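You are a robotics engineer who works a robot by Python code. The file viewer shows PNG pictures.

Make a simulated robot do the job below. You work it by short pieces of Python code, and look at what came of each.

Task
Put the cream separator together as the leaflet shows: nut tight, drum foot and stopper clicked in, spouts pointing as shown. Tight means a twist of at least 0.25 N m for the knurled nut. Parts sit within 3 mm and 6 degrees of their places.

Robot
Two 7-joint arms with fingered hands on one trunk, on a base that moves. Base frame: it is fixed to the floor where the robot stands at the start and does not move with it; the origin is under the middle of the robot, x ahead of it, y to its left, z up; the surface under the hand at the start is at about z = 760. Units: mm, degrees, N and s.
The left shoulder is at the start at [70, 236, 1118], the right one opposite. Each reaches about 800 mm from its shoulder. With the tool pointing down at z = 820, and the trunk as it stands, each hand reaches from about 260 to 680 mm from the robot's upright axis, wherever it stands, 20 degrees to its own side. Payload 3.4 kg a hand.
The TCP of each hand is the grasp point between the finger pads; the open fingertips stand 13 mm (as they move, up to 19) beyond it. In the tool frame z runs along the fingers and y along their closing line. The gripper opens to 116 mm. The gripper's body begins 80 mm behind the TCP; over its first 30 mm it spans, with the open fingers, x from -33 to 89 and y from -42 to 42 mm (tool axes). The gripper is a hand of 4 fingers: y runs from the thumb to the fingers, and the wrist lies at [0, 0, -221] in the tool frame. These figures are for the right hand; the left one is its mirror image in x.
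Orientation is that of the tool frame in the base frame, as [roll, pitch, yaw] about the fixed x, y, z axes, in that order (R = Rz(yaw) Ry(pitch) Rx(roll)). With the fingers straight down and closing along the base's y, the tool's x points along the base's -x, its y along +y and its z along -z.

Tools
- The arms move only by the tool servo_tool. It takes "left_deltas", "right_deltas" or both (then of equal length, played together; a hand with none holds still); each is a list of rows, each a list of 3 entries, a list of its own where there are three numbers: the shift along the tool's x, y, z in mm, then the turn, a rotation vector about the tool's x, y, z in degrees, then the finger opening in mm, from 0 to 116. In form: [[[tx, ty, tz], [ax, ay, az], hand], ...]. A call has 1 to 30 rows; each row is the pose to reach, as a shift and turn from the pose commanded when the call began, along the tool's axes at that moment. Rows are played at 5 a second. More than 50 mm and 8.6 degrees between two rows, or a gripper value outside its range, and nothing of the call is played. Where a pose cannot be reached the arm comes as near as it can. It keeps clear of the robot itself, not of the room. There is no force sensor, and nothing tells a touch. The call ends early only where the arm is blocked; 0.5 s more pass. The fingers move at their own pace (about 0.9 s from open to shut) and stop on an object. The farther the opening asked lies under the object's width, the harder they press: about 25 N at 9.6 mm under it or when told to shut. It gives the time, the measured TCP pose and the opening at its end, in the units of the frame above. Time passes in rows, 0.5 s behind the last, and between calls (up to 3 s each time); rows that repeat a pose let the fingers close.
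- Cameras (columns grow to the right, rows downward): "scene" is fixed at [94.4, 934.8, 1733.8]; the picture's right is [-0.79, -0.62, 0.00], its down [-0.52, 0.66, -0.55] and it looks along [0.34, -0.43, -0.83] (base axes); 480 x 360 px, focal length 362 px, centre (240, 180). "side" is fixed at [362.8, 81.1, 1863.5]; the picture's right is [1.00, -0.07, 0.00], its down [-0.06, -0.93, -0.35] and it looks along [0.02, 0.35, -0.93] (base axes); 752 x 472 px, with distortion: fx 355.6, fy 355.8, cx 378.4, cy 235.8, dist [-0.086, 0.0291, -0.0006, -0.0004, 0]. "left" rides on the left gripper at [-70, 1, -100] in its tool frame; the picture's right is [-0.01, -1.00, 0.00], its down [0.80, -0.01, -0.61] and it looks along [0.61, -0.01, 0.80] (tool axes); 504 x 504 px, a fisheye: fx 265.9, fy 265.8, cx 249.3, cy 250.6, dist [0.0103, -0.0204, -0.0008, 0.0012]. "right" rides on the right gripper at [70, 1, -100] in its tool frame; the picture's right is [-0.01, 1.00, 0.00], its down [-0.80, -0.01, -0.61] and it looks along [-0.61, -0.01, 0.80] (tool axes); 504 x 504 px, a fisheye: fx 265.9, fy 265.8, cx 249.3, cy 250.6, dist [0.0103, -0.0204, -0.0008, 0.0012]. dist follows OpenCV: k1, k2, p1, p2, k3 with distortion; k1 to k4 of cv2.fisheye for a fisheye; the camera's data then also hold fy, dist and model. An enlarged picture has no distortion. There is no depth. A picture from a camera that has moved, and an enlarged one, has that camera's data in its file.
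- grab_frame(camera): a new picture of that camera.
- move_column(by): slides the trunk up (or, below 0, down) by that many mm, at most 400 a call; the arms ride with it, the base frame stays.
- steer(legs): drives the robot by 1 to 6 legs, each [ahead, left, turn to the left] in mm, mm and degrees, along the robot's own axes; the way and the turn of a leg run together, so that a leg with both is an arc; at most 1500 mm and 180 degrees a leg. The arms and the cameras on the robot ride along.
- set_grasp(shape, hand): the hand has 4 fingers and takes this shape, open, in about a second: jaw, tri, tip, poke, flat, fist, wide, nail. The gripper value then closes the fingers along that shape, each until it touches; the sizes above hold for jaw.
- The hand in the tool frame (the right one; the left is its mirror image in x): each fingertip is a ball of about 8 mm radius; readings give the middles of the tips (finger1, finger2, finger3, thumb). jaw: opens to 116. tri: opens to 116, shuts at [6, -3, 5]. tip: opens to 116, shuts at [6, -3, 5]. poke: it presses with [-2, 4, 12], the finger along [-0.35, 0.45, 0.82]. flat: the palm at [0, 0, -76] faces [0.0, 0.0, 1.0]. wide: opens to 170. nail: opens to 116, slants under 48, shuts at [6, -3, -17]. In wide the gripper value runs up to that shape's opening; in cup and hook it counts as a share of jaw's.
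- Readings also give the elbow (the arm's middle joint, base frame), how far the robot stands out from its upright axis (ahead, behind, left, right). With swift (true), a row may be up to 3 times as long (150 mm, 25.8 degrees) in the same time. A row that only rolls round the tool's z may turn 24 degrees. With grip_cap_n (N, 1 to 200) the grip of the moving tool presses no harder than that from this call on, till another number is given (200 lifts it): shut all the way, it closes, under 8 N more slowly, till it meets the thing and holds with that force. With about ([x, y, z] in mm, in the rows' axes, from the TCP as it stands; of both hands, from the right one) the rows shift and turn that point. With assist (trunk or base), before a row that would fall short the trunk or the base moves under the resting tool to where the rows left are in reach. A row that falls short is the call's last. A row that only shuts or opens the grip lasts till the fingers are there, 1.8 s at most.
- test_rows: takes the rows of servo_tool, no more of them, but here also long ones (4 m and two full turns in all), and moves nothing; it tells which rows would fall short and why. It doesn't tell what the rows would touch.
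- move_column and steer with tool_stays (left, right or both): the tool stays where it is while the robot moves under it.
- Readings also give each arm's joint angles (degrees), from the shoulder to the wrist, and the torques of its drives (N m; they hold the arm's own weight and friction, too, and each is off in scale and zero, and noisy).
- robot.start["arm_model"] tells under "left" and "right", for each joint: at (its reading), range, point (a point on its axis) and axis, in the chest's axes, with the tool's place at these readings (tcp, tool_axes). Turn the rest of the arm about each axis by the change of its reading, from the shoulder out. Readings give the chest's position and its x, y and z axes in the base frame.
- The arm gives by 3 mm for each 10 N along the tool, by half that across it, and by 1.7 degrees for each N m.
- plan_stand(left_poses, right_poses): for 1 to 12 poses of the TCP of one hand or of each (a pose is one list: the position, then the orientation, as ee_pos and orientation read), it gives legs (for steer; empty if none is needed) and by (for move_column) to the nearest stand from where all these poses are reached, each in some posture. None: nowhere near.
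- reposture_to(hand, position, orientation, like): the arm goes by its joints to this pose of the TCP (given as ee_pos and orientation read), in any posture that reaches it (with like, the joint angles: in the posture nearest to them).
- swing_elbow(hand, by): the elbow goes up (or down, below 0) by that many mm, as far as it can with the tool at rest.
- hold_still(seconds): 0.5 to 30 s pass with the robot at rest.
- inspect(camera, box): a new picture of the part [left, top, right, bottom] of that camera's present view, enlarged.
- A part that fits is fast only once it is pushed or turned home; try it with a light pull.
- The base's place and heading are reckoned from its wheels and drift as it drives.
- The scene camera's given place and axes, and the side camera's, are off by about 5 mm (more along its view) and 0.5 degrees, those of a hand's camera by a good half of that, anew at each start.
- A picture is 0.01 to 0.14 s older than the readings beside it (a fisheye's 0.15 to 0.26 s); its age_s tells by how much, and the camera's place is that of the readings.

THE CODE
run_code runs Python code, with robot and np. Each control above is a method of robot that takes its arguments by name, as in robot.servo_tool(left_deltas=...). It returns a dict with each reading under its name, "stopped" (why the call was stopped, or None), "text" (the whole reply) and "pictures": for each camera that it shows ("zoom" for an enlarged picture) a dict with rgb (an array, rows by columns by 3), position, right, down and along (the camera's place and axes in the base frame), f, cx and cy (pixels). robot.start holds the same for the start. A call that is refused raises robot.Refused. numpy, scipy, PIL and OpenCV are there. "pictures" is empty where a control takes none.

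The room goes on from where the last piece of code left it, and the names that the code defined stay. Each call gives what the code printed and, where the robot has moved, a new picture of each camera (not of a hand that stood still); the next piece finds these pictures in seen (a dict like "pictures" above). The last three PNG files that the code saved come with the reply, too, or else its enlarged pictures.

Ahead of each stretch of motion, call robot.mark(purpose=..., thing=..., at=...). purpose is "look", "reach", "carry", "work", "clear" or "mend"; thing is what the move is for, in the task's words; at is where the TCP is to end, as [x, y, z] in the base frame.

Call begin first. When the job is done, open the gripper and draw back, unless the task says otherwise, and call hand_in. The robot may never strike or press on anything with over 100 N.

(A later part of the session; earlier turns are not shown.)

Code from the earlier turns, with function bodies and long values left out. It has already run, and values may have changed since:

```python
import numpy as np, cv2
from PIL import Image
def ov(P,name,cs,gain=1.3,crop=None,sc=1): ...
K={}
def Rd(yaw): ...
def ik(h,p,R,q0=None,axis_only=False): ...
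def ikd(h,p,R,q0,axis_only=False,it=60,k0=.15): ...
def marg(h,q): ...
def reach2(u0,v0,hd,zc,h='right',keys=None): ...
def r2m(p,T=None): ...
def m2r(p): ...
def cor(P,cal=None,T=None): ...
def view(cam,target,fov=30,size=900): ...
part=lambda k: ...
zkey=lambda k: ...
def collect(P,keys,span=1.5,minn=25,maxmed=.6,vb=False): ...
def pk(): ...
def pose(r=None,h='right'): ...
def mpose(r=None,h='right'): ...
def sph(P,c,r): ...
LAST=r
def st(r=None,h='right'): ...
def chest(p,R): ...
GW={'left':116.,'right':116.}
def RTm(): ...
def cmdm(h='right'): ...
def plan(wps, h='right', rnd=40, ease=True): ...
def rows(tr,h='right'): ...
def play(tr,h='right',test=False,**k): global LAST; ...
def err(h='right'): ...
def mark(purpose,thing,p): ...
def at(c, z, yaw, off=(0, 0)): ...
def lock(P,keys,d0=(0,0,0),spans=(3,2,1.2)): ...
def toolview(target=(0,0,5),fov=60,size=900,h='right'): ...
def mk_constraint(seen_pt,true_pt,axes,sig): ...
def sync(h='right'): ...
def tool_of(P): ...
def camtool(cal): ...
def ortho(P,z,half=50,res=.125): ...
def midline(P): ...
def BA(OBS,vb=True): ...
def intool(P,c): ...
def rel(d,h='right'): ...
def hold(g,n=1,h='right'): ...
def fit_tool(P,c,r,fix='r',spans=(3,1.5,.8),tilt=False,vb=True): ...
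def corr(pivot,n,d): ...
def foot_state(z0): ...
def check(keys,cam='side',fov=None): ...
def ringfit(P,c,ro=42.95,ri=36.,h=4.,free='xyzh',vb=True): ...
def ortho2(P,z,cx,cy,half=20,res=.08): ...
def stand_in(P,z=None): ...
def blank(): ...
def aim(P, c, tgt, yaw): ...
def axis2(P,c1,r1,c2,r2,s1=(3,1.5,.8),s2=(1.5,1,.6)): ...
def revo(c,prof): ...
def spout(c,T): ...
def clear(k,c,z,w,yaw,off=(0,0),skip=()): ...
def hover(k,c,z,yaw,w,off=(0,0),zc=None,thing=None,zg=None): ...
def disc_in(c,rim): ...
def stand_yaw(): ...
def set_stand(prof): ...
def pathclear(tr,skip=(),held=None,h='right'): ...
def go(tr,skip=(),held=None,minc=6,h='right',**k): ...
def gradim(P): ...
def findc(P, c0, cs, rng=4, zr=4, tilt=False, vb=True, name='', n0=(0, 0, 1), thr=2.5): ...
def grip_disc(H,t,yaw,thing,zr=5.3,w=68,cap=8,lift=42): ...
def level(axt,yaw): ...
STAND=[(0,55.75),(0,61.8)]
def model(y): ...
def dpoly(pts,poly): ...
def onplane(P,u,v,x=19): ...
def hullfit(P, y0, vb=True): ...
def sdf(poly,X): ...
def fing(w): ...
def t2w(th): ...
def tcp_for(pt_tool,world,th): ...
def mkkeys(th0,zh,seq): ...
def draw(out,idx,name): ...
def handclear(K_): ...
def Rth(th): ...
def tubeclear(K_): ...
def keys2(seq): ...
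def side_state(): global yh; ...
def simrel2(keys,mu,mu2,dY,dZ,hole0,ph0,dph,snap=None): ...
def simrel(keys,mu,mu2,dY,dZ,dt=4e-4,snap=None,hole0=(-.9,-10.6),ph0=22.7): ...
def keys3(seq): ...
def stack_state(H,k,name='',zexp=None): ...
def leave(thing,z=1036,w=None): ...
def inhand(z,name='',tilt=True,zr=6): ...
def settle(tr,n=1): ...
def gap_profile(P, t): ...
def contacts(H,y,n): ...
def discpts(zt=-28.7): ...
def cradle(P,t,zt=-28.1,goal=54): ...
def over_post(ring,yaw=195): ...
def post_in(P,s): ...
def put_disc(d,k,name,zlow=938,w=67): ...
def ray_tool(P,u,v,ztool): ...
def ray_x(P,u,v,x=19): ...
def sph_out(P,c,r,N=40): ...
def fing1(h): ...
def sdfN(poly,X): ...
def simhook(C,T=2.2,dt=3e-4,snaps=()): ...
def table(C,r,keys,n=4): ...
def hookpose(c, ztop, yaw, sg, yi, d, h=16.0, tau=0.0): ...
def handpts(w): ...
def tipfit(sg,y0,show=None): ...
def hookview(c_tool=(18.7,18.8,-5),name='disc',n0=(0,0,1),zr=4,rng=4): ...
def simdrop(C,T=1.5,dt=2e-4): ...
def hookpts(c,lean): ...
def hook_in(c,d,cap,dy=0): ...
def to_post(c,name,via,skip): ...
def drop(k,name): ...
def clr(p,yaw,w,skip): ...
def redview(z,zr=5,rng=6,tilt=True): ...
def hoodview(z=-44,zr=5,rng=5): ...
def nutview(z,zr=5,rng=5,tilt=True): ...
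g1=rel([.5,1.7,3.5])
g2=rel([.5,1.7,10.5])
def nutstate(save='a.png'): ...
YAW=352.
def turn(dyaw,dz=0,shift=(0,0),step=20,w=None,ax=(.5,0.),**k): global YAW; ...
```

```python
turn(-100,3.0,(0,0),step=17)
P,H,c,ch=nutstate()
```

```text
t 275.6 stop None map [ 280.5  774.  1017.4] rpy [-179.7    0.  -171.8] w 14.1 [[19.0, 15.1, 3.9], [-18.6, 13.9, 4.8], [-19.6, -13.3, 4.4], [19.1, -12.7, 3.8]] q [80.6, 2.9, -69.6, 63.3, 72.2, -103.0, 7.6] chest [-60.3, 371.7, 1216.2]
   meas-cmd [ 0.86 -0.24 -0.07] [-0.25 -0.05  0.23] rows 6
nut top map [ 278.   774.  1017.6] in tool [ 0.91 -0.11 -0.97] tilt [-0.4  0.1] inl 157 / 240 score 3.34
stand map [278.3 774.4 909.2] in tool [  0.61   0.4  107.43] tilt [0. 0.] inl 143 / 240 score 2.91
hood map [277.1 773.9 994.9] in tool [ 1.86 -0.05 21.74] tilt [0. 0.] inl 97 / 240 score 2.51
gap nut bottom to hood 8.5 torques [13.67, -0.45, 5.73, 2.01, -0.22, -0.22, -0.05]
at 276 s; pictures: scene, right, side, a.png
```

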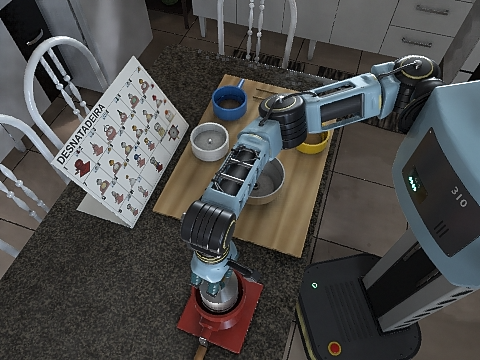

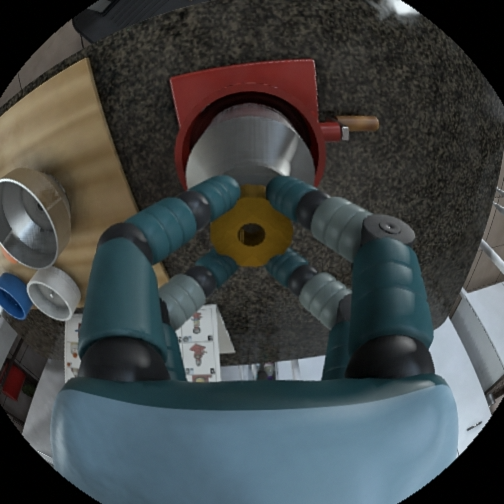

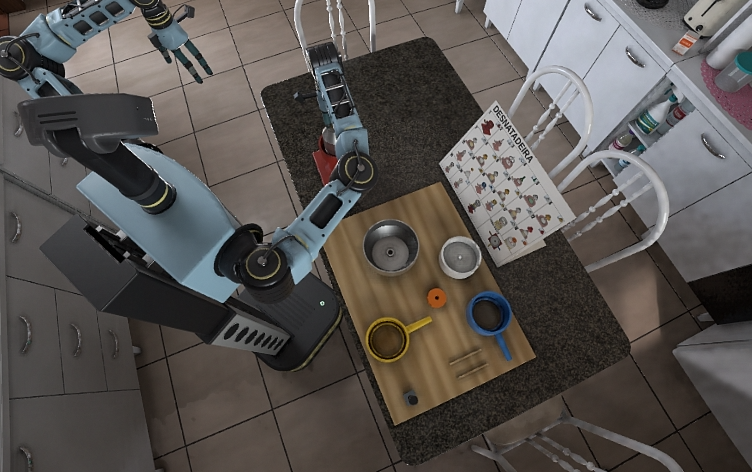

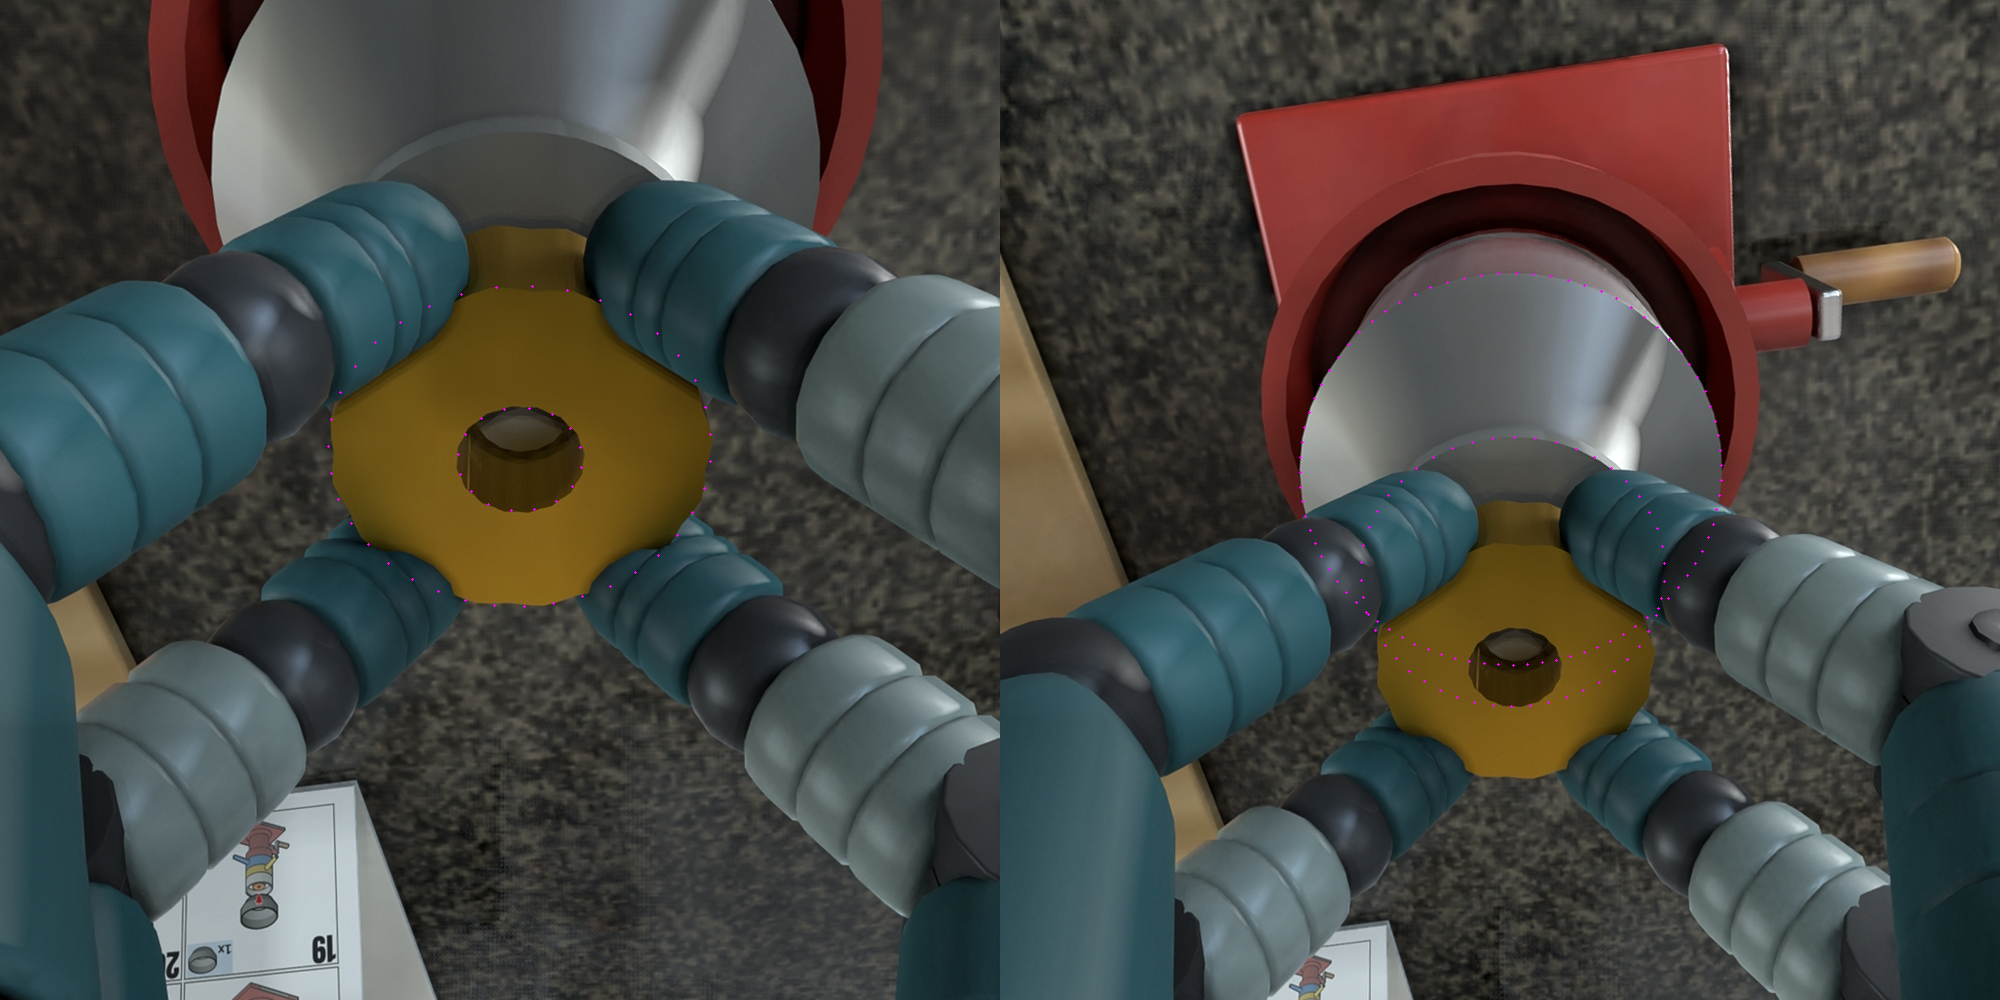

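```python
turn(-18,7.0,(0,0),step=6)
P,H,c,ch=nutstate()
```

```text
t 276.9 stop None map [ 280.1  773.5 1015.5] rpy [179.7  -0.3 170.5] w 13.7 [[19.0, 15.1, 3.9], [-18.6, 13.9, 4.8], [-19.6, -13.3, 4.4], [19.1, -12.7, 3.8]] q [79.2, 2.8, -67.9, 63.4, 70.4, -103.2, 24.8] chest [-60.9, 370.2, 1215.9]
   meas-cmd [ 0.46 -0.58  5.03] [0.3  0.22 0.53] rows 3
nut top map [ 278.9  774.5 1017. ] in tool [ 0.9   0.23 -1.62] tilt [-0.3  0.2] inl 147 / 240 score 3.45
stand map [279.4 774.2 909.8] in tool [ -0.14  -0.4  105.52] tilt [0. 0.] inl 128 / 240 score 2.83
hood map [278.1 773.8 995.6] in tool [ 1.42 -0.62 19.71] tilt [0. 0.] inl 88 / 240 score 2.44
gap nut bottom to hood 7.1 torques [7.47, -0.06, 2.85, 1.24, 0.02, -0.37, -0.02]
at 277 s; pictures: scene, right, side, a.png
```

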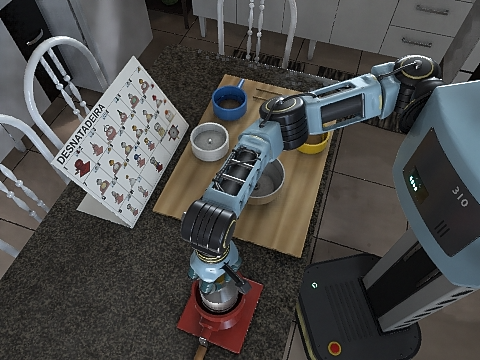

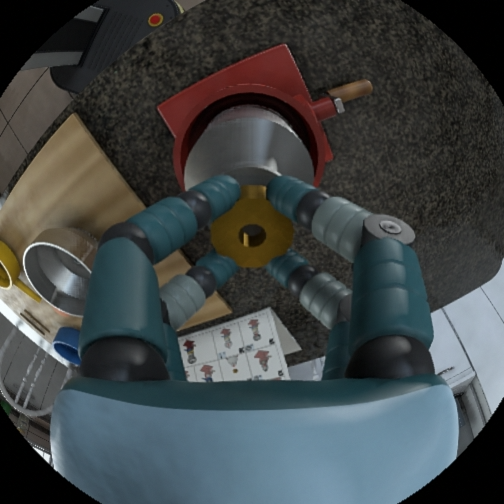

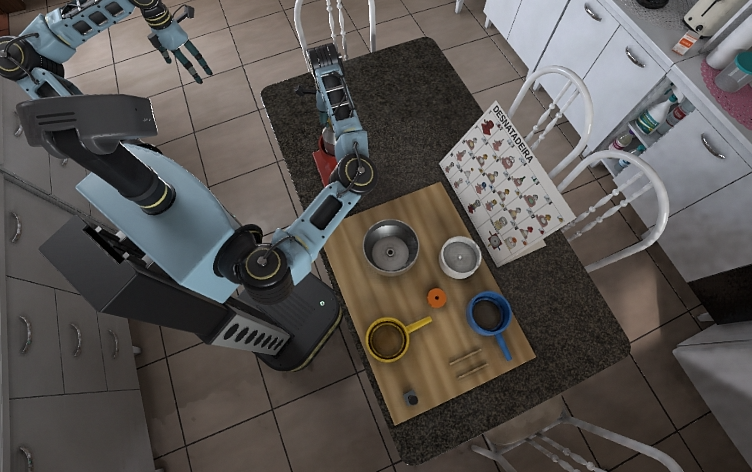

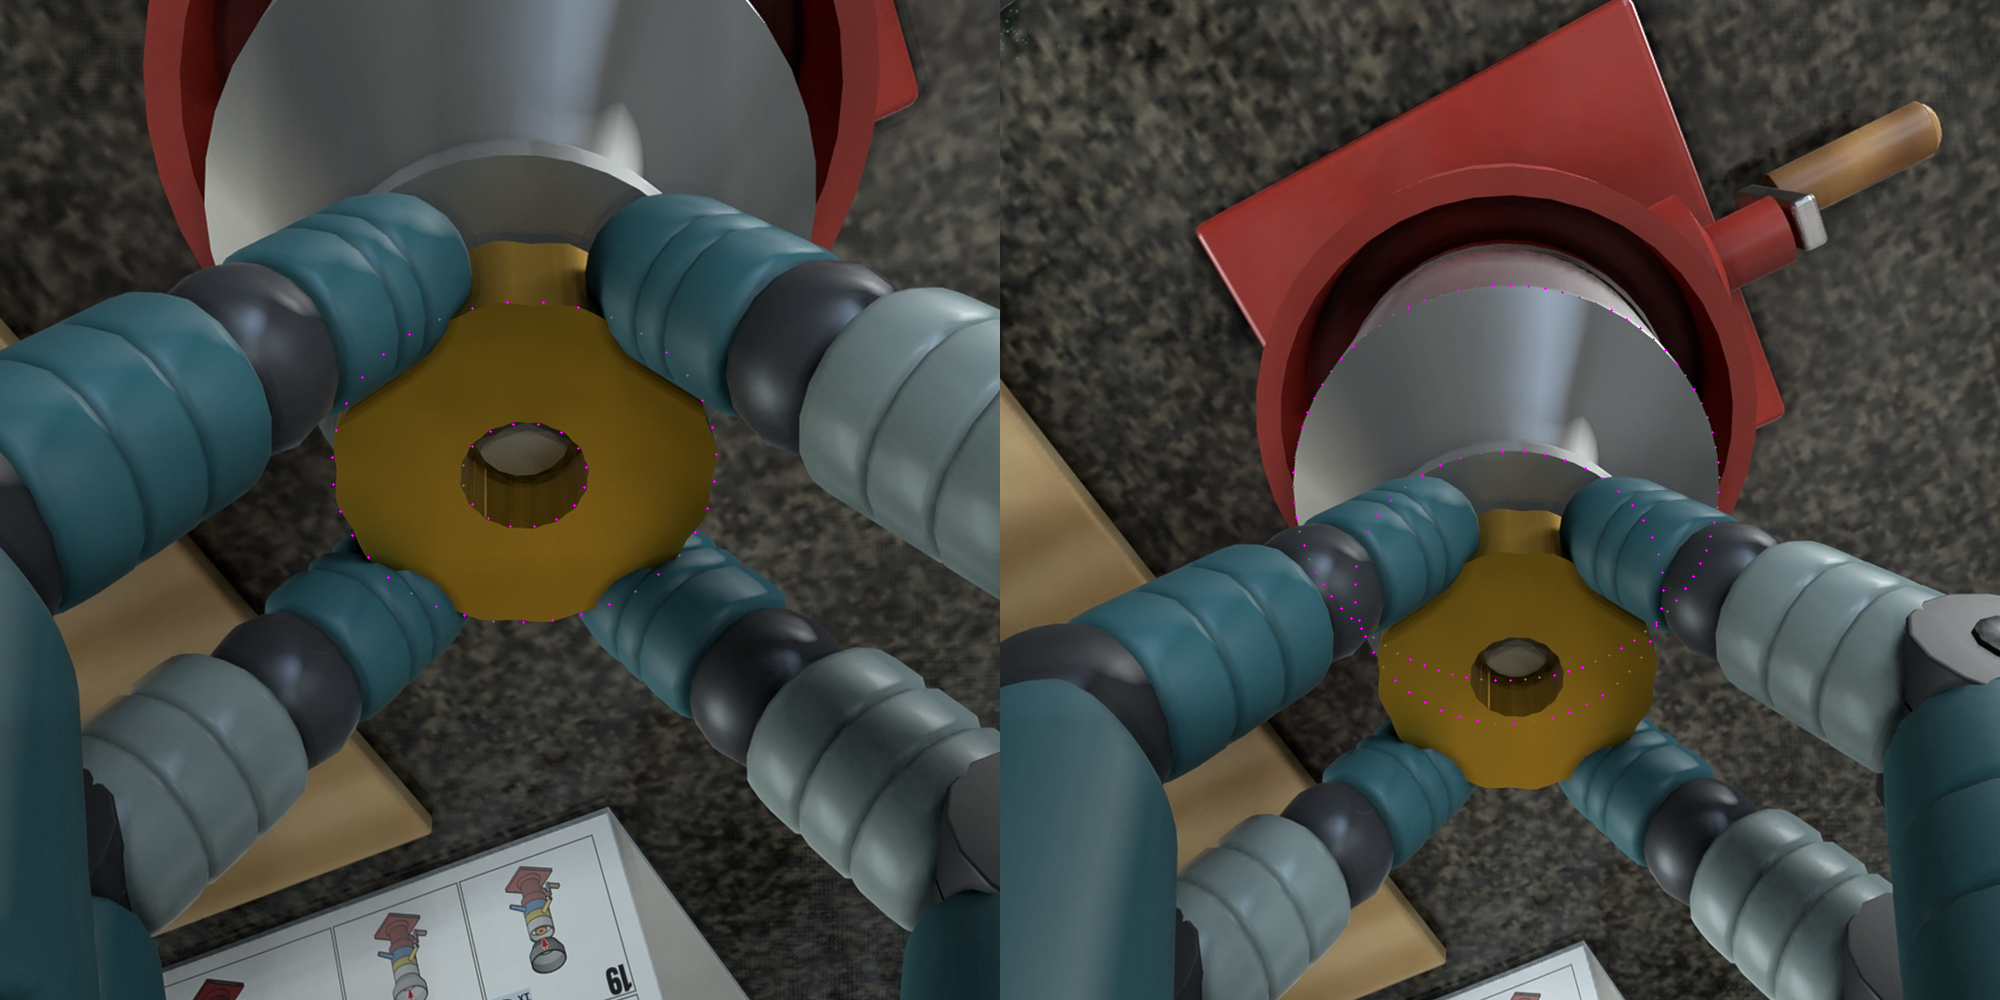

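```python
turn(-138,-2.0,(0,0),step=20)
P,H,c,ch=nutstate()
```

```text
t 279.0 stop None map [ 280.4  773.3 1015.1] rpy [-179.9   -0.3   32.4] w 14.9 [[19.0, 15.1, 3.9], [-19.1, 13.2, 3.9], [-19.6, -13.3, 4.4], [19.1, -12.7, 3.8]] q [73.6, -0.3, -58.0, 63.7, 59.2, -109.0, 160.6] chest [-60.0, 371.1, 1214.0]
   meas-cmd [ 1.68 -0.6   2.63] [ 0.28 -0.17  0.43] rows 7
nut top map [ 280.4  775.7 1014.1] in tool [ 0.7  -0.05 -0.98] tilt [ 0.3 -0.1] inl 123 / 240 score 3.02
stand map [280.5 775.8 908.1] in tool [  0.23   0.21 105.02] tilt [0. 0.] inl 135 / 240 score 3.01
hood map [279.2 775.2 994.2] in tool [-0.7  -0.26 18.94] tilt [0. 0.] inl 79 / 240 score 2.36
gap nut bottom to hood 5.7 torques [9.88, -2.39, 3.99, 2.77, 0.41, -0.04, 0.0]
at 279 s; pictures: scene, right, side, a.png
```

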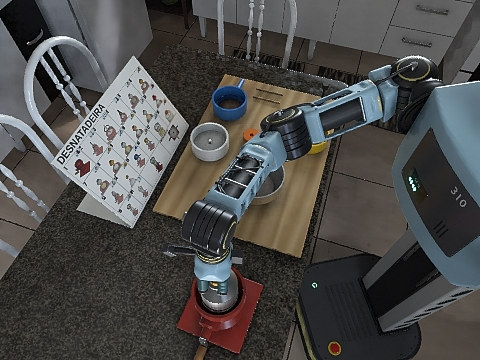

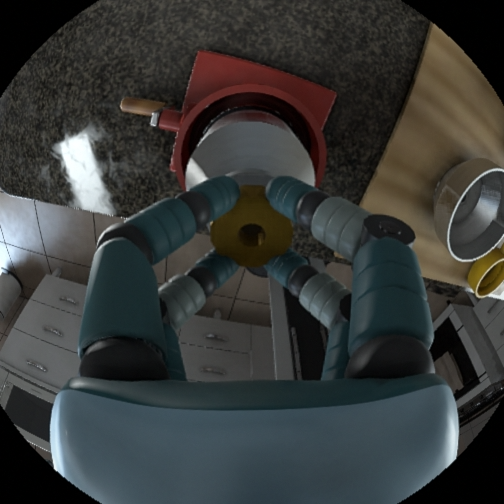

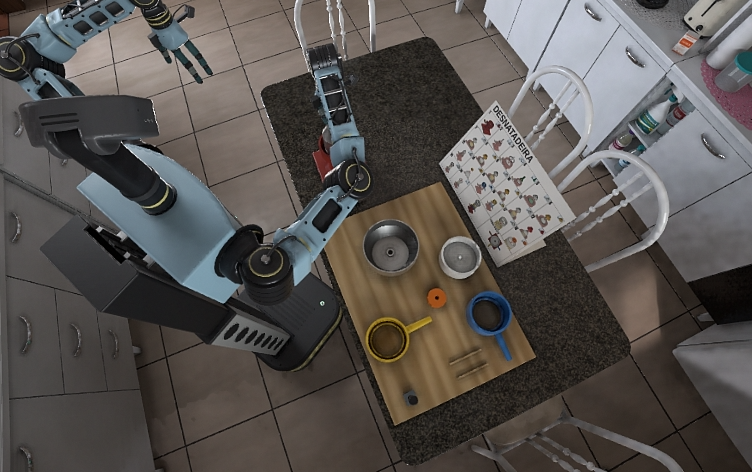

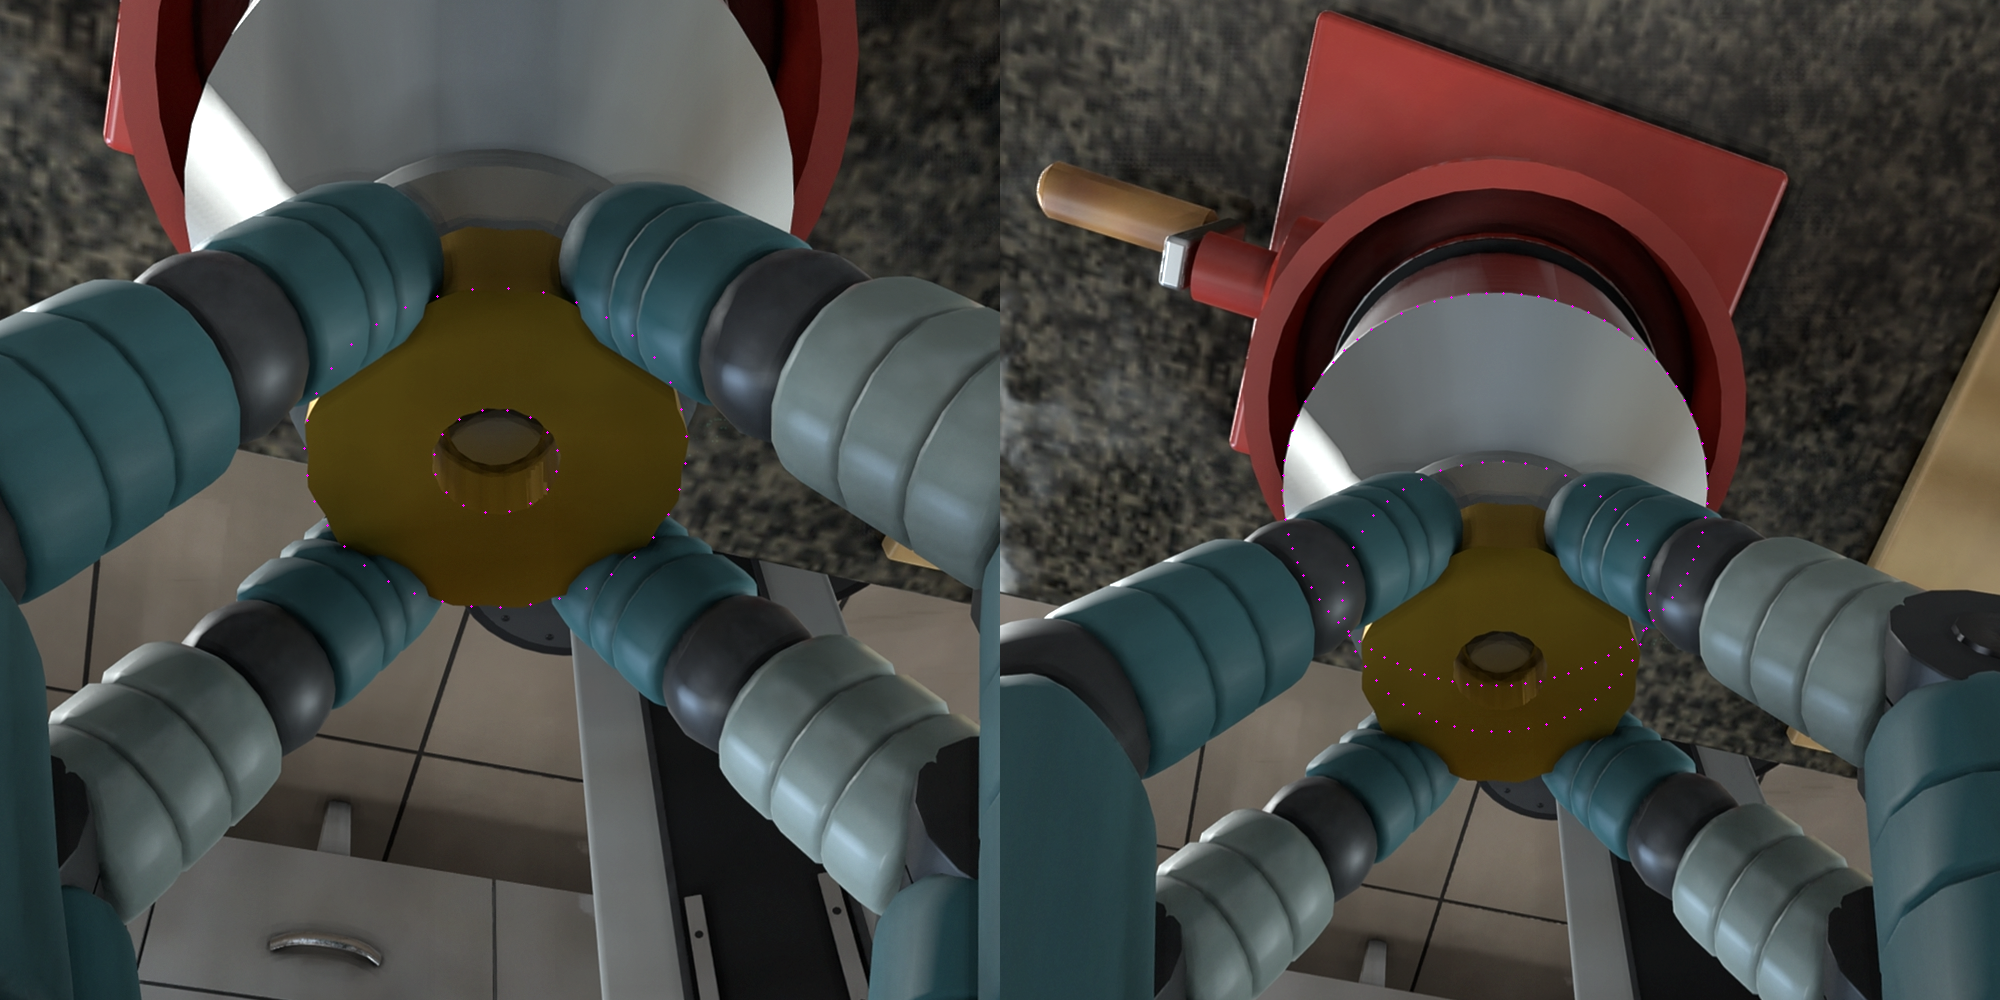

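```python
st();print(YAW,cmdm()[0],GW,LAST['time_s'])
P,H,c,ch=nutstate()
Z=toolview((0,0,2),12,900);ov(Z,'b.png',[],gain=2.2);0
```

```text
t 279.0 stop None map [ 280.4  773.3 1015.1] rpy [-179.9   -0.3   32.4] w 14.9 [[19.0, 15.1, 3.9], [-19.1, 13.2, 3.9], [-19.6, -13.3, 4.4], [19.1, -12.7, 3.8]] q [73.6, -0.3, -58.0, 63.7, 59.2, -109.0, 160.6] chest [-60.0, 371.1, 1214.0]
32.0 [ 278.67534351  773.85606264 1012.5       ] {'left': 116.0, 'right': 8.0} 279.0
nut top map [ 280.4  775.6 1014.1] in tool [ 0.68 -0.05 -0.92] tilt [ 0.3 -0.2] inl 124 / 240 score 3.00
stand map [280.5 775.8 908.1] in tool [  0.23   0.2  105.  ] tilt [0. 0.] inl 134 / 240 score 3.01
hood map [279.2 775.2 994.2] in tool [-0.69 -0.26 18.91] tilt [0. 0.] inl 78 / 240 score 2.38
gap nut bottom to hood 5.6 torques [9.88, -2.39, 3.99, 2.77, 0.41, -0.04, 0.0]
at 279 s; pictures: a.png, b.png
```

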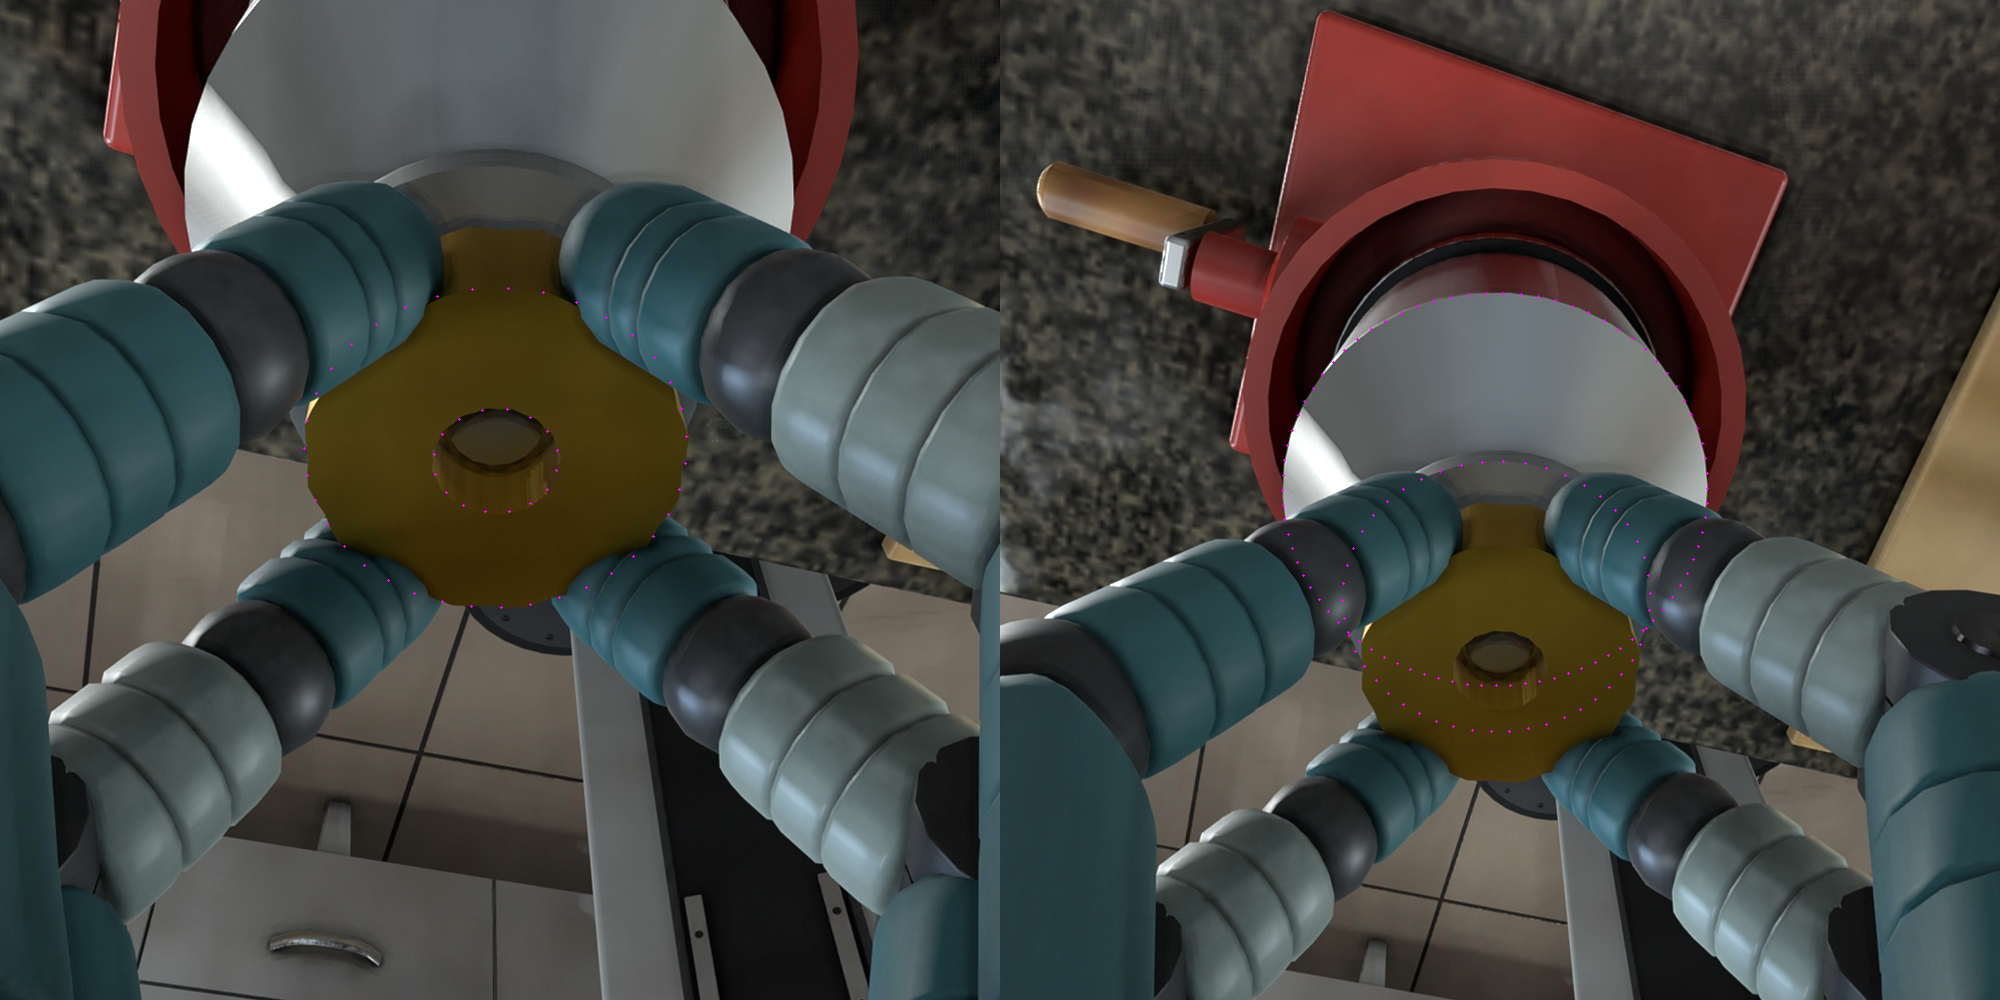

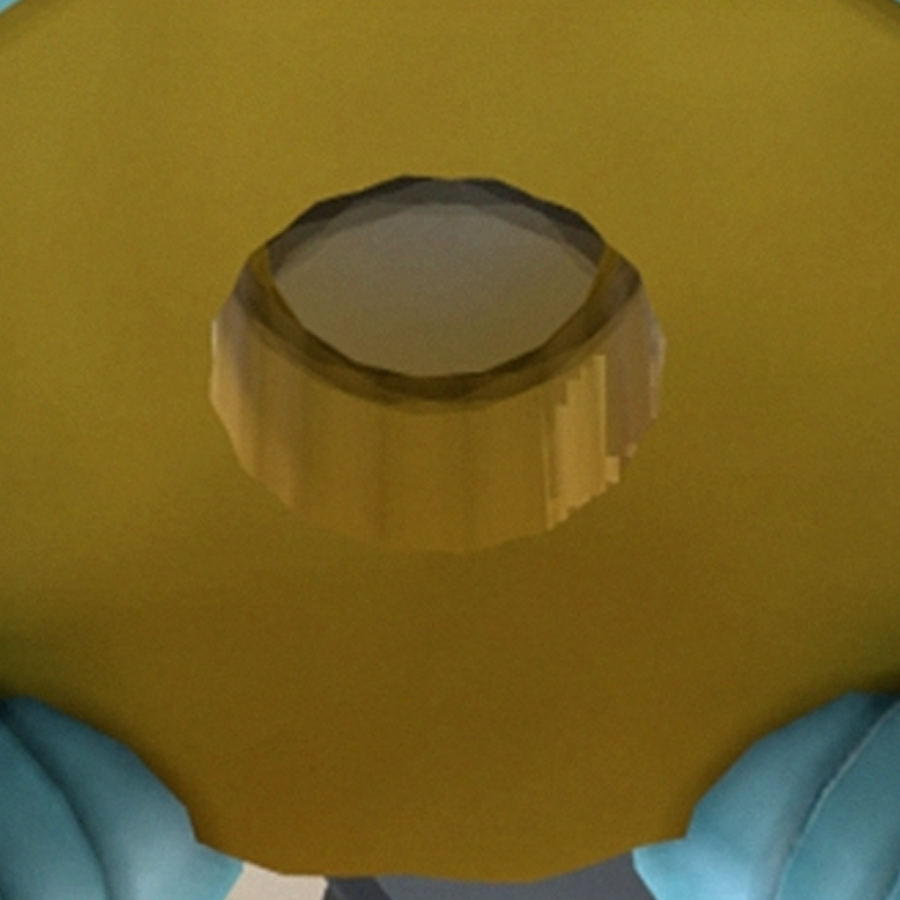

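```python
def postdepth():
    Z=toolview((0,0,2),12,900);return Z
def restroke(up,back=320):
    p,R=cmdm();play([(p+[0,0,up*.6],R,36),(p+[0,0,up],R,36)])
    turn(back,0,step=23,w=36)
mark('work','knurled nut',cmdm()[0])
p,R=cmdm();a0=p+R@[.5,0,0];tr=[(p+[0,0,2.5],R,36),(p+[0,0,4],R,36)]
for i in range(1,15):
    Rn=Rd(32+320*i/14);tr.append((a0+[0,0,4]-Rn@[.5,0,0],Rn,36))
play(settle(tr,1));YAW=352.
P,H,c,ch=nutstate()
```

```text
t 282.9 stop None map [ 279.1  772.8 1015.9] rpy [180.    0.4  -7.8] w 37.6 [[18.9, 26.9, 4.1], [-18.9, 26.3, 4.1], [-19.2, -26.6, 3.8], [17.9, -26.6, 3.7]] q [84.8, 4.3, -76.5, 63.5, 79.7, -99.0, -155.4] chest [-60.0, 371.5, 1214.4]
   meas-cmd [ 0.54 -1.42 -0.57] [0.01 0.38 0.23] rows 17
nut top map [ 279.5  774.2 1015.5] in tool [ 1.72 -0.24  0.12] tilt [-0.1 -0.3] inl 166 / 240 score 3.71
stand map [279.2 774.5 909.2] in tool [  2.06  -0.52 106.4 ] tilt [0. 0.] inl 119 / 240 score 2.54
hood map [278.  773.8 994.8] in tool [ 0.38  0.32 20.78] tilt [0. 0.] inl 112 / 240 score 2.55
gap nut bottom to hood 6.5 torques [12.96, -0.38, 6.0, 1.86, -0.05, 0.07, -0.07]
at 283 s; pictures: scene, right, side, a.png
```

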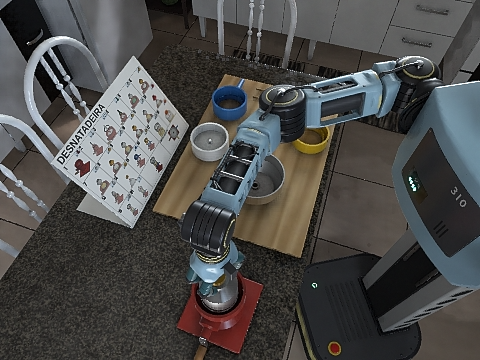

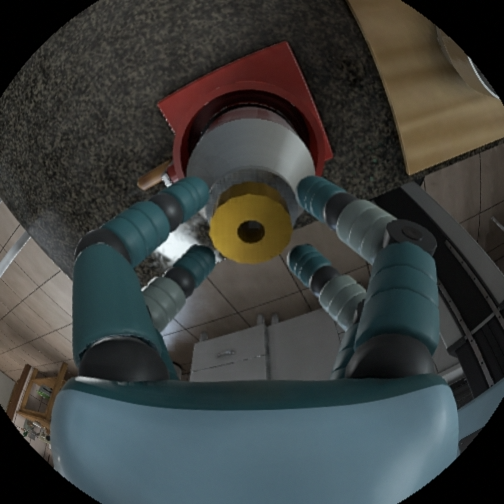

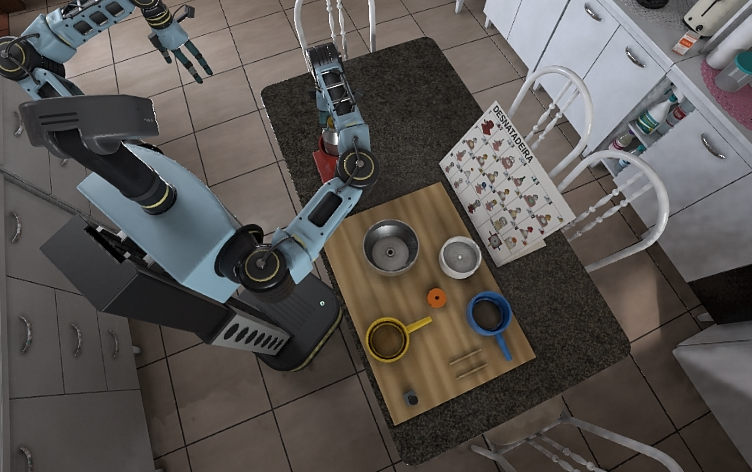

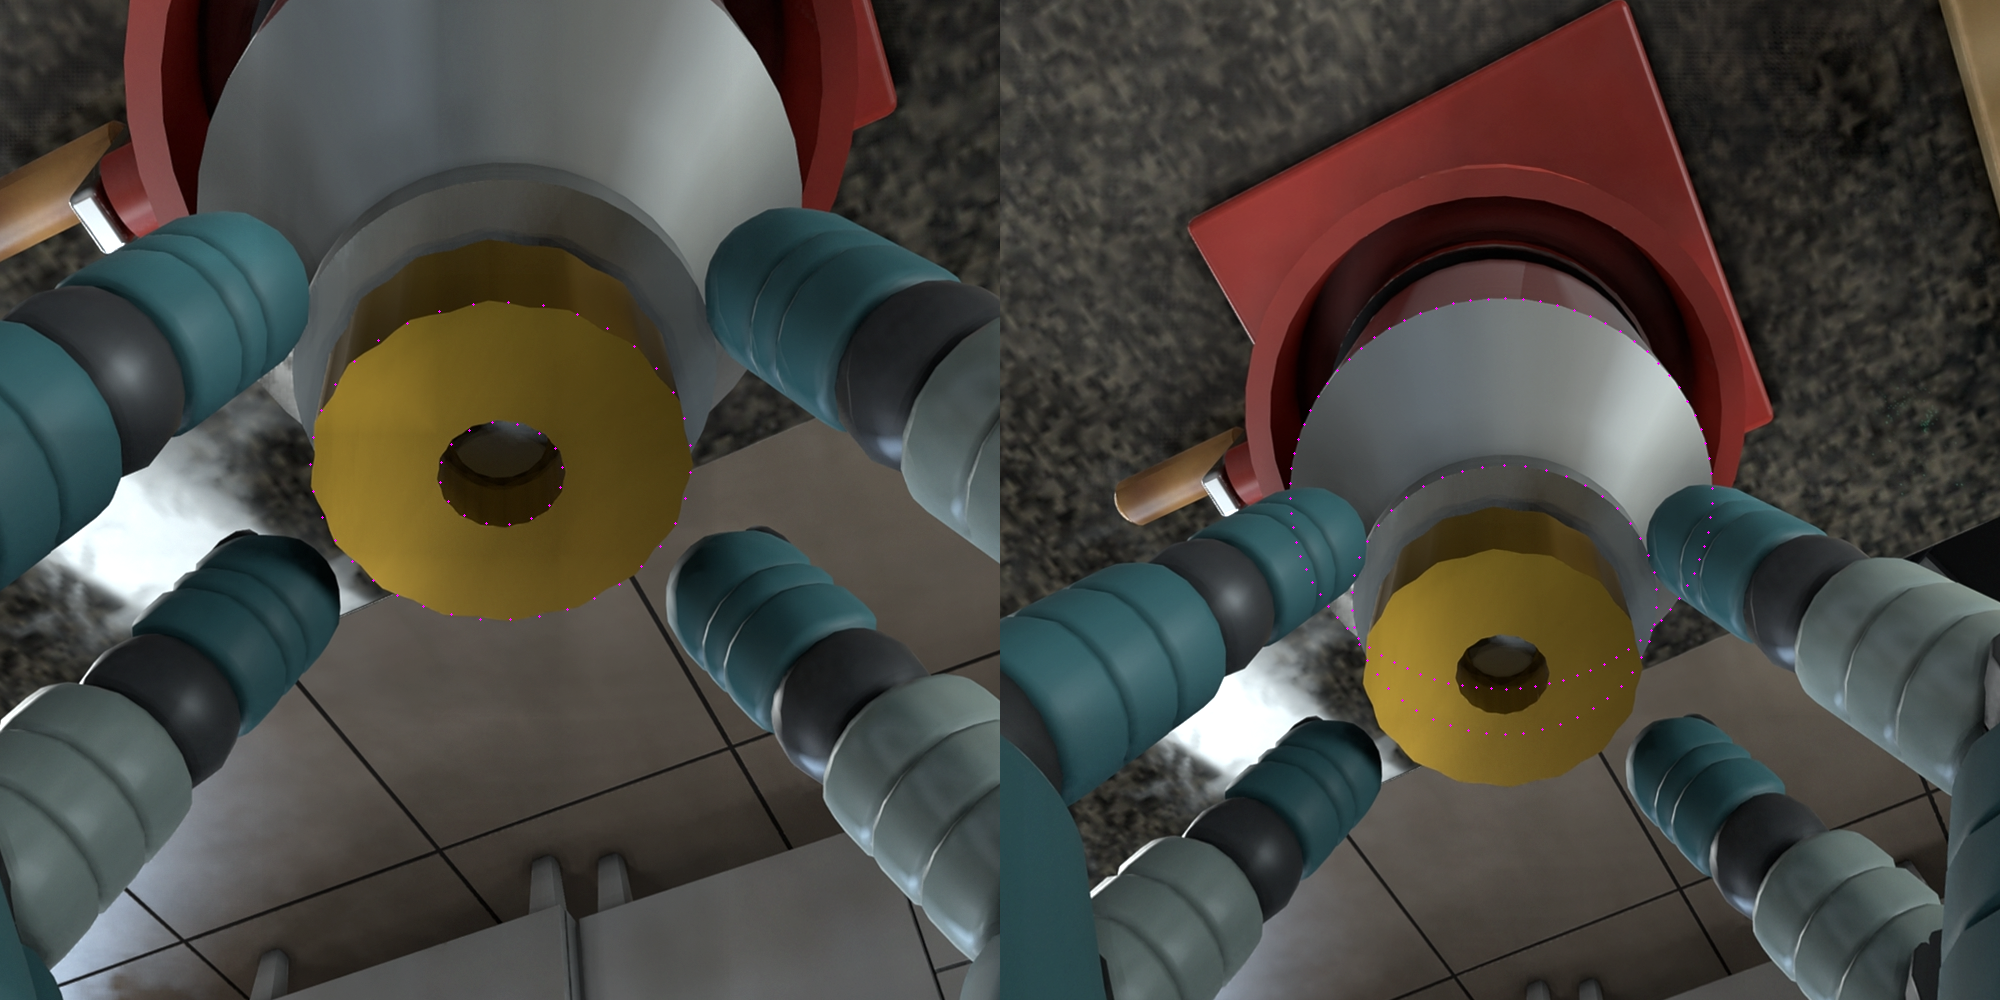

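```python
p,R=cmdm();g=p+R@[.8,-.1,0]
play([(g,R,8)]*2,grip_cap_n=12)
turn(-320,3.2,step=21.5,ax=(.7,0))
P,H,c,ch=nutstate()
Z=toolview((0,0,2),12,900);ov(Z,'b.png',[],gain=2.2);0
```

```text
t 284.1 stop None map [ 280.4  773.2 1016.3] rpy [180.    0.4  -7.9] w 19.6 [[19.2, 15.1, 2.3], [-18.7, 14.4, 3.0], [-18.3, -15.4, 3.5], [19.5, -13.8, 2.8]] q [84.7, 4.3, -76.6, 63.4, 79.6, -98.9, -155.4] chest [-60.5, 371.9, 1214.3]
   meas-cmd [ 0.94 -1.02 -0.17] [0.01 0.38 0.13] rows 2
t 287.9 stop None map [ 279.8  773.  1014.3] rpy [-1.798e+02  1.000e-01  3.190e+01] w 19.6 [[19.2, 14.0, 3.0], [-18.8, 13.4, 3.0], [-19.2, -14.0, 2.9], [19.5, -13.8, 2.8]] q [72.7, -0.2, -57.3, 64.1, 58.7, -109.1, 160.9] chest [-60.6, 371.2, 1216.2]
   meas-cmd [ 0.34 -0.75  1.03] [ 0.15  0.22 -0.07] rows 15
nut top map [ 280.2  774.2 1012.8] in tool [ 1.27 -0.38 -1.36] tilt [0.3 0.1] inl 129 / 240 score 3.06
stand map [280. 774. 908.] in tool [1.1300e+00 9.0000e-02 1.0347e+02] tilt [0. 0.] inl 137 / 240 score 3.02
hood map [278.8 773.5 994. ] in tool [-0.31 -0.43 17.46] tilt [0. 0.] inl 87 / 240 score 2.33
gap nut bottom to hood 4.6 torques [12.61, -1.6, 4.64, 2.83, -0.03, -0.46, 0.09]
at 288 s; pictures: scene, right, side, a.png, b.png
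```

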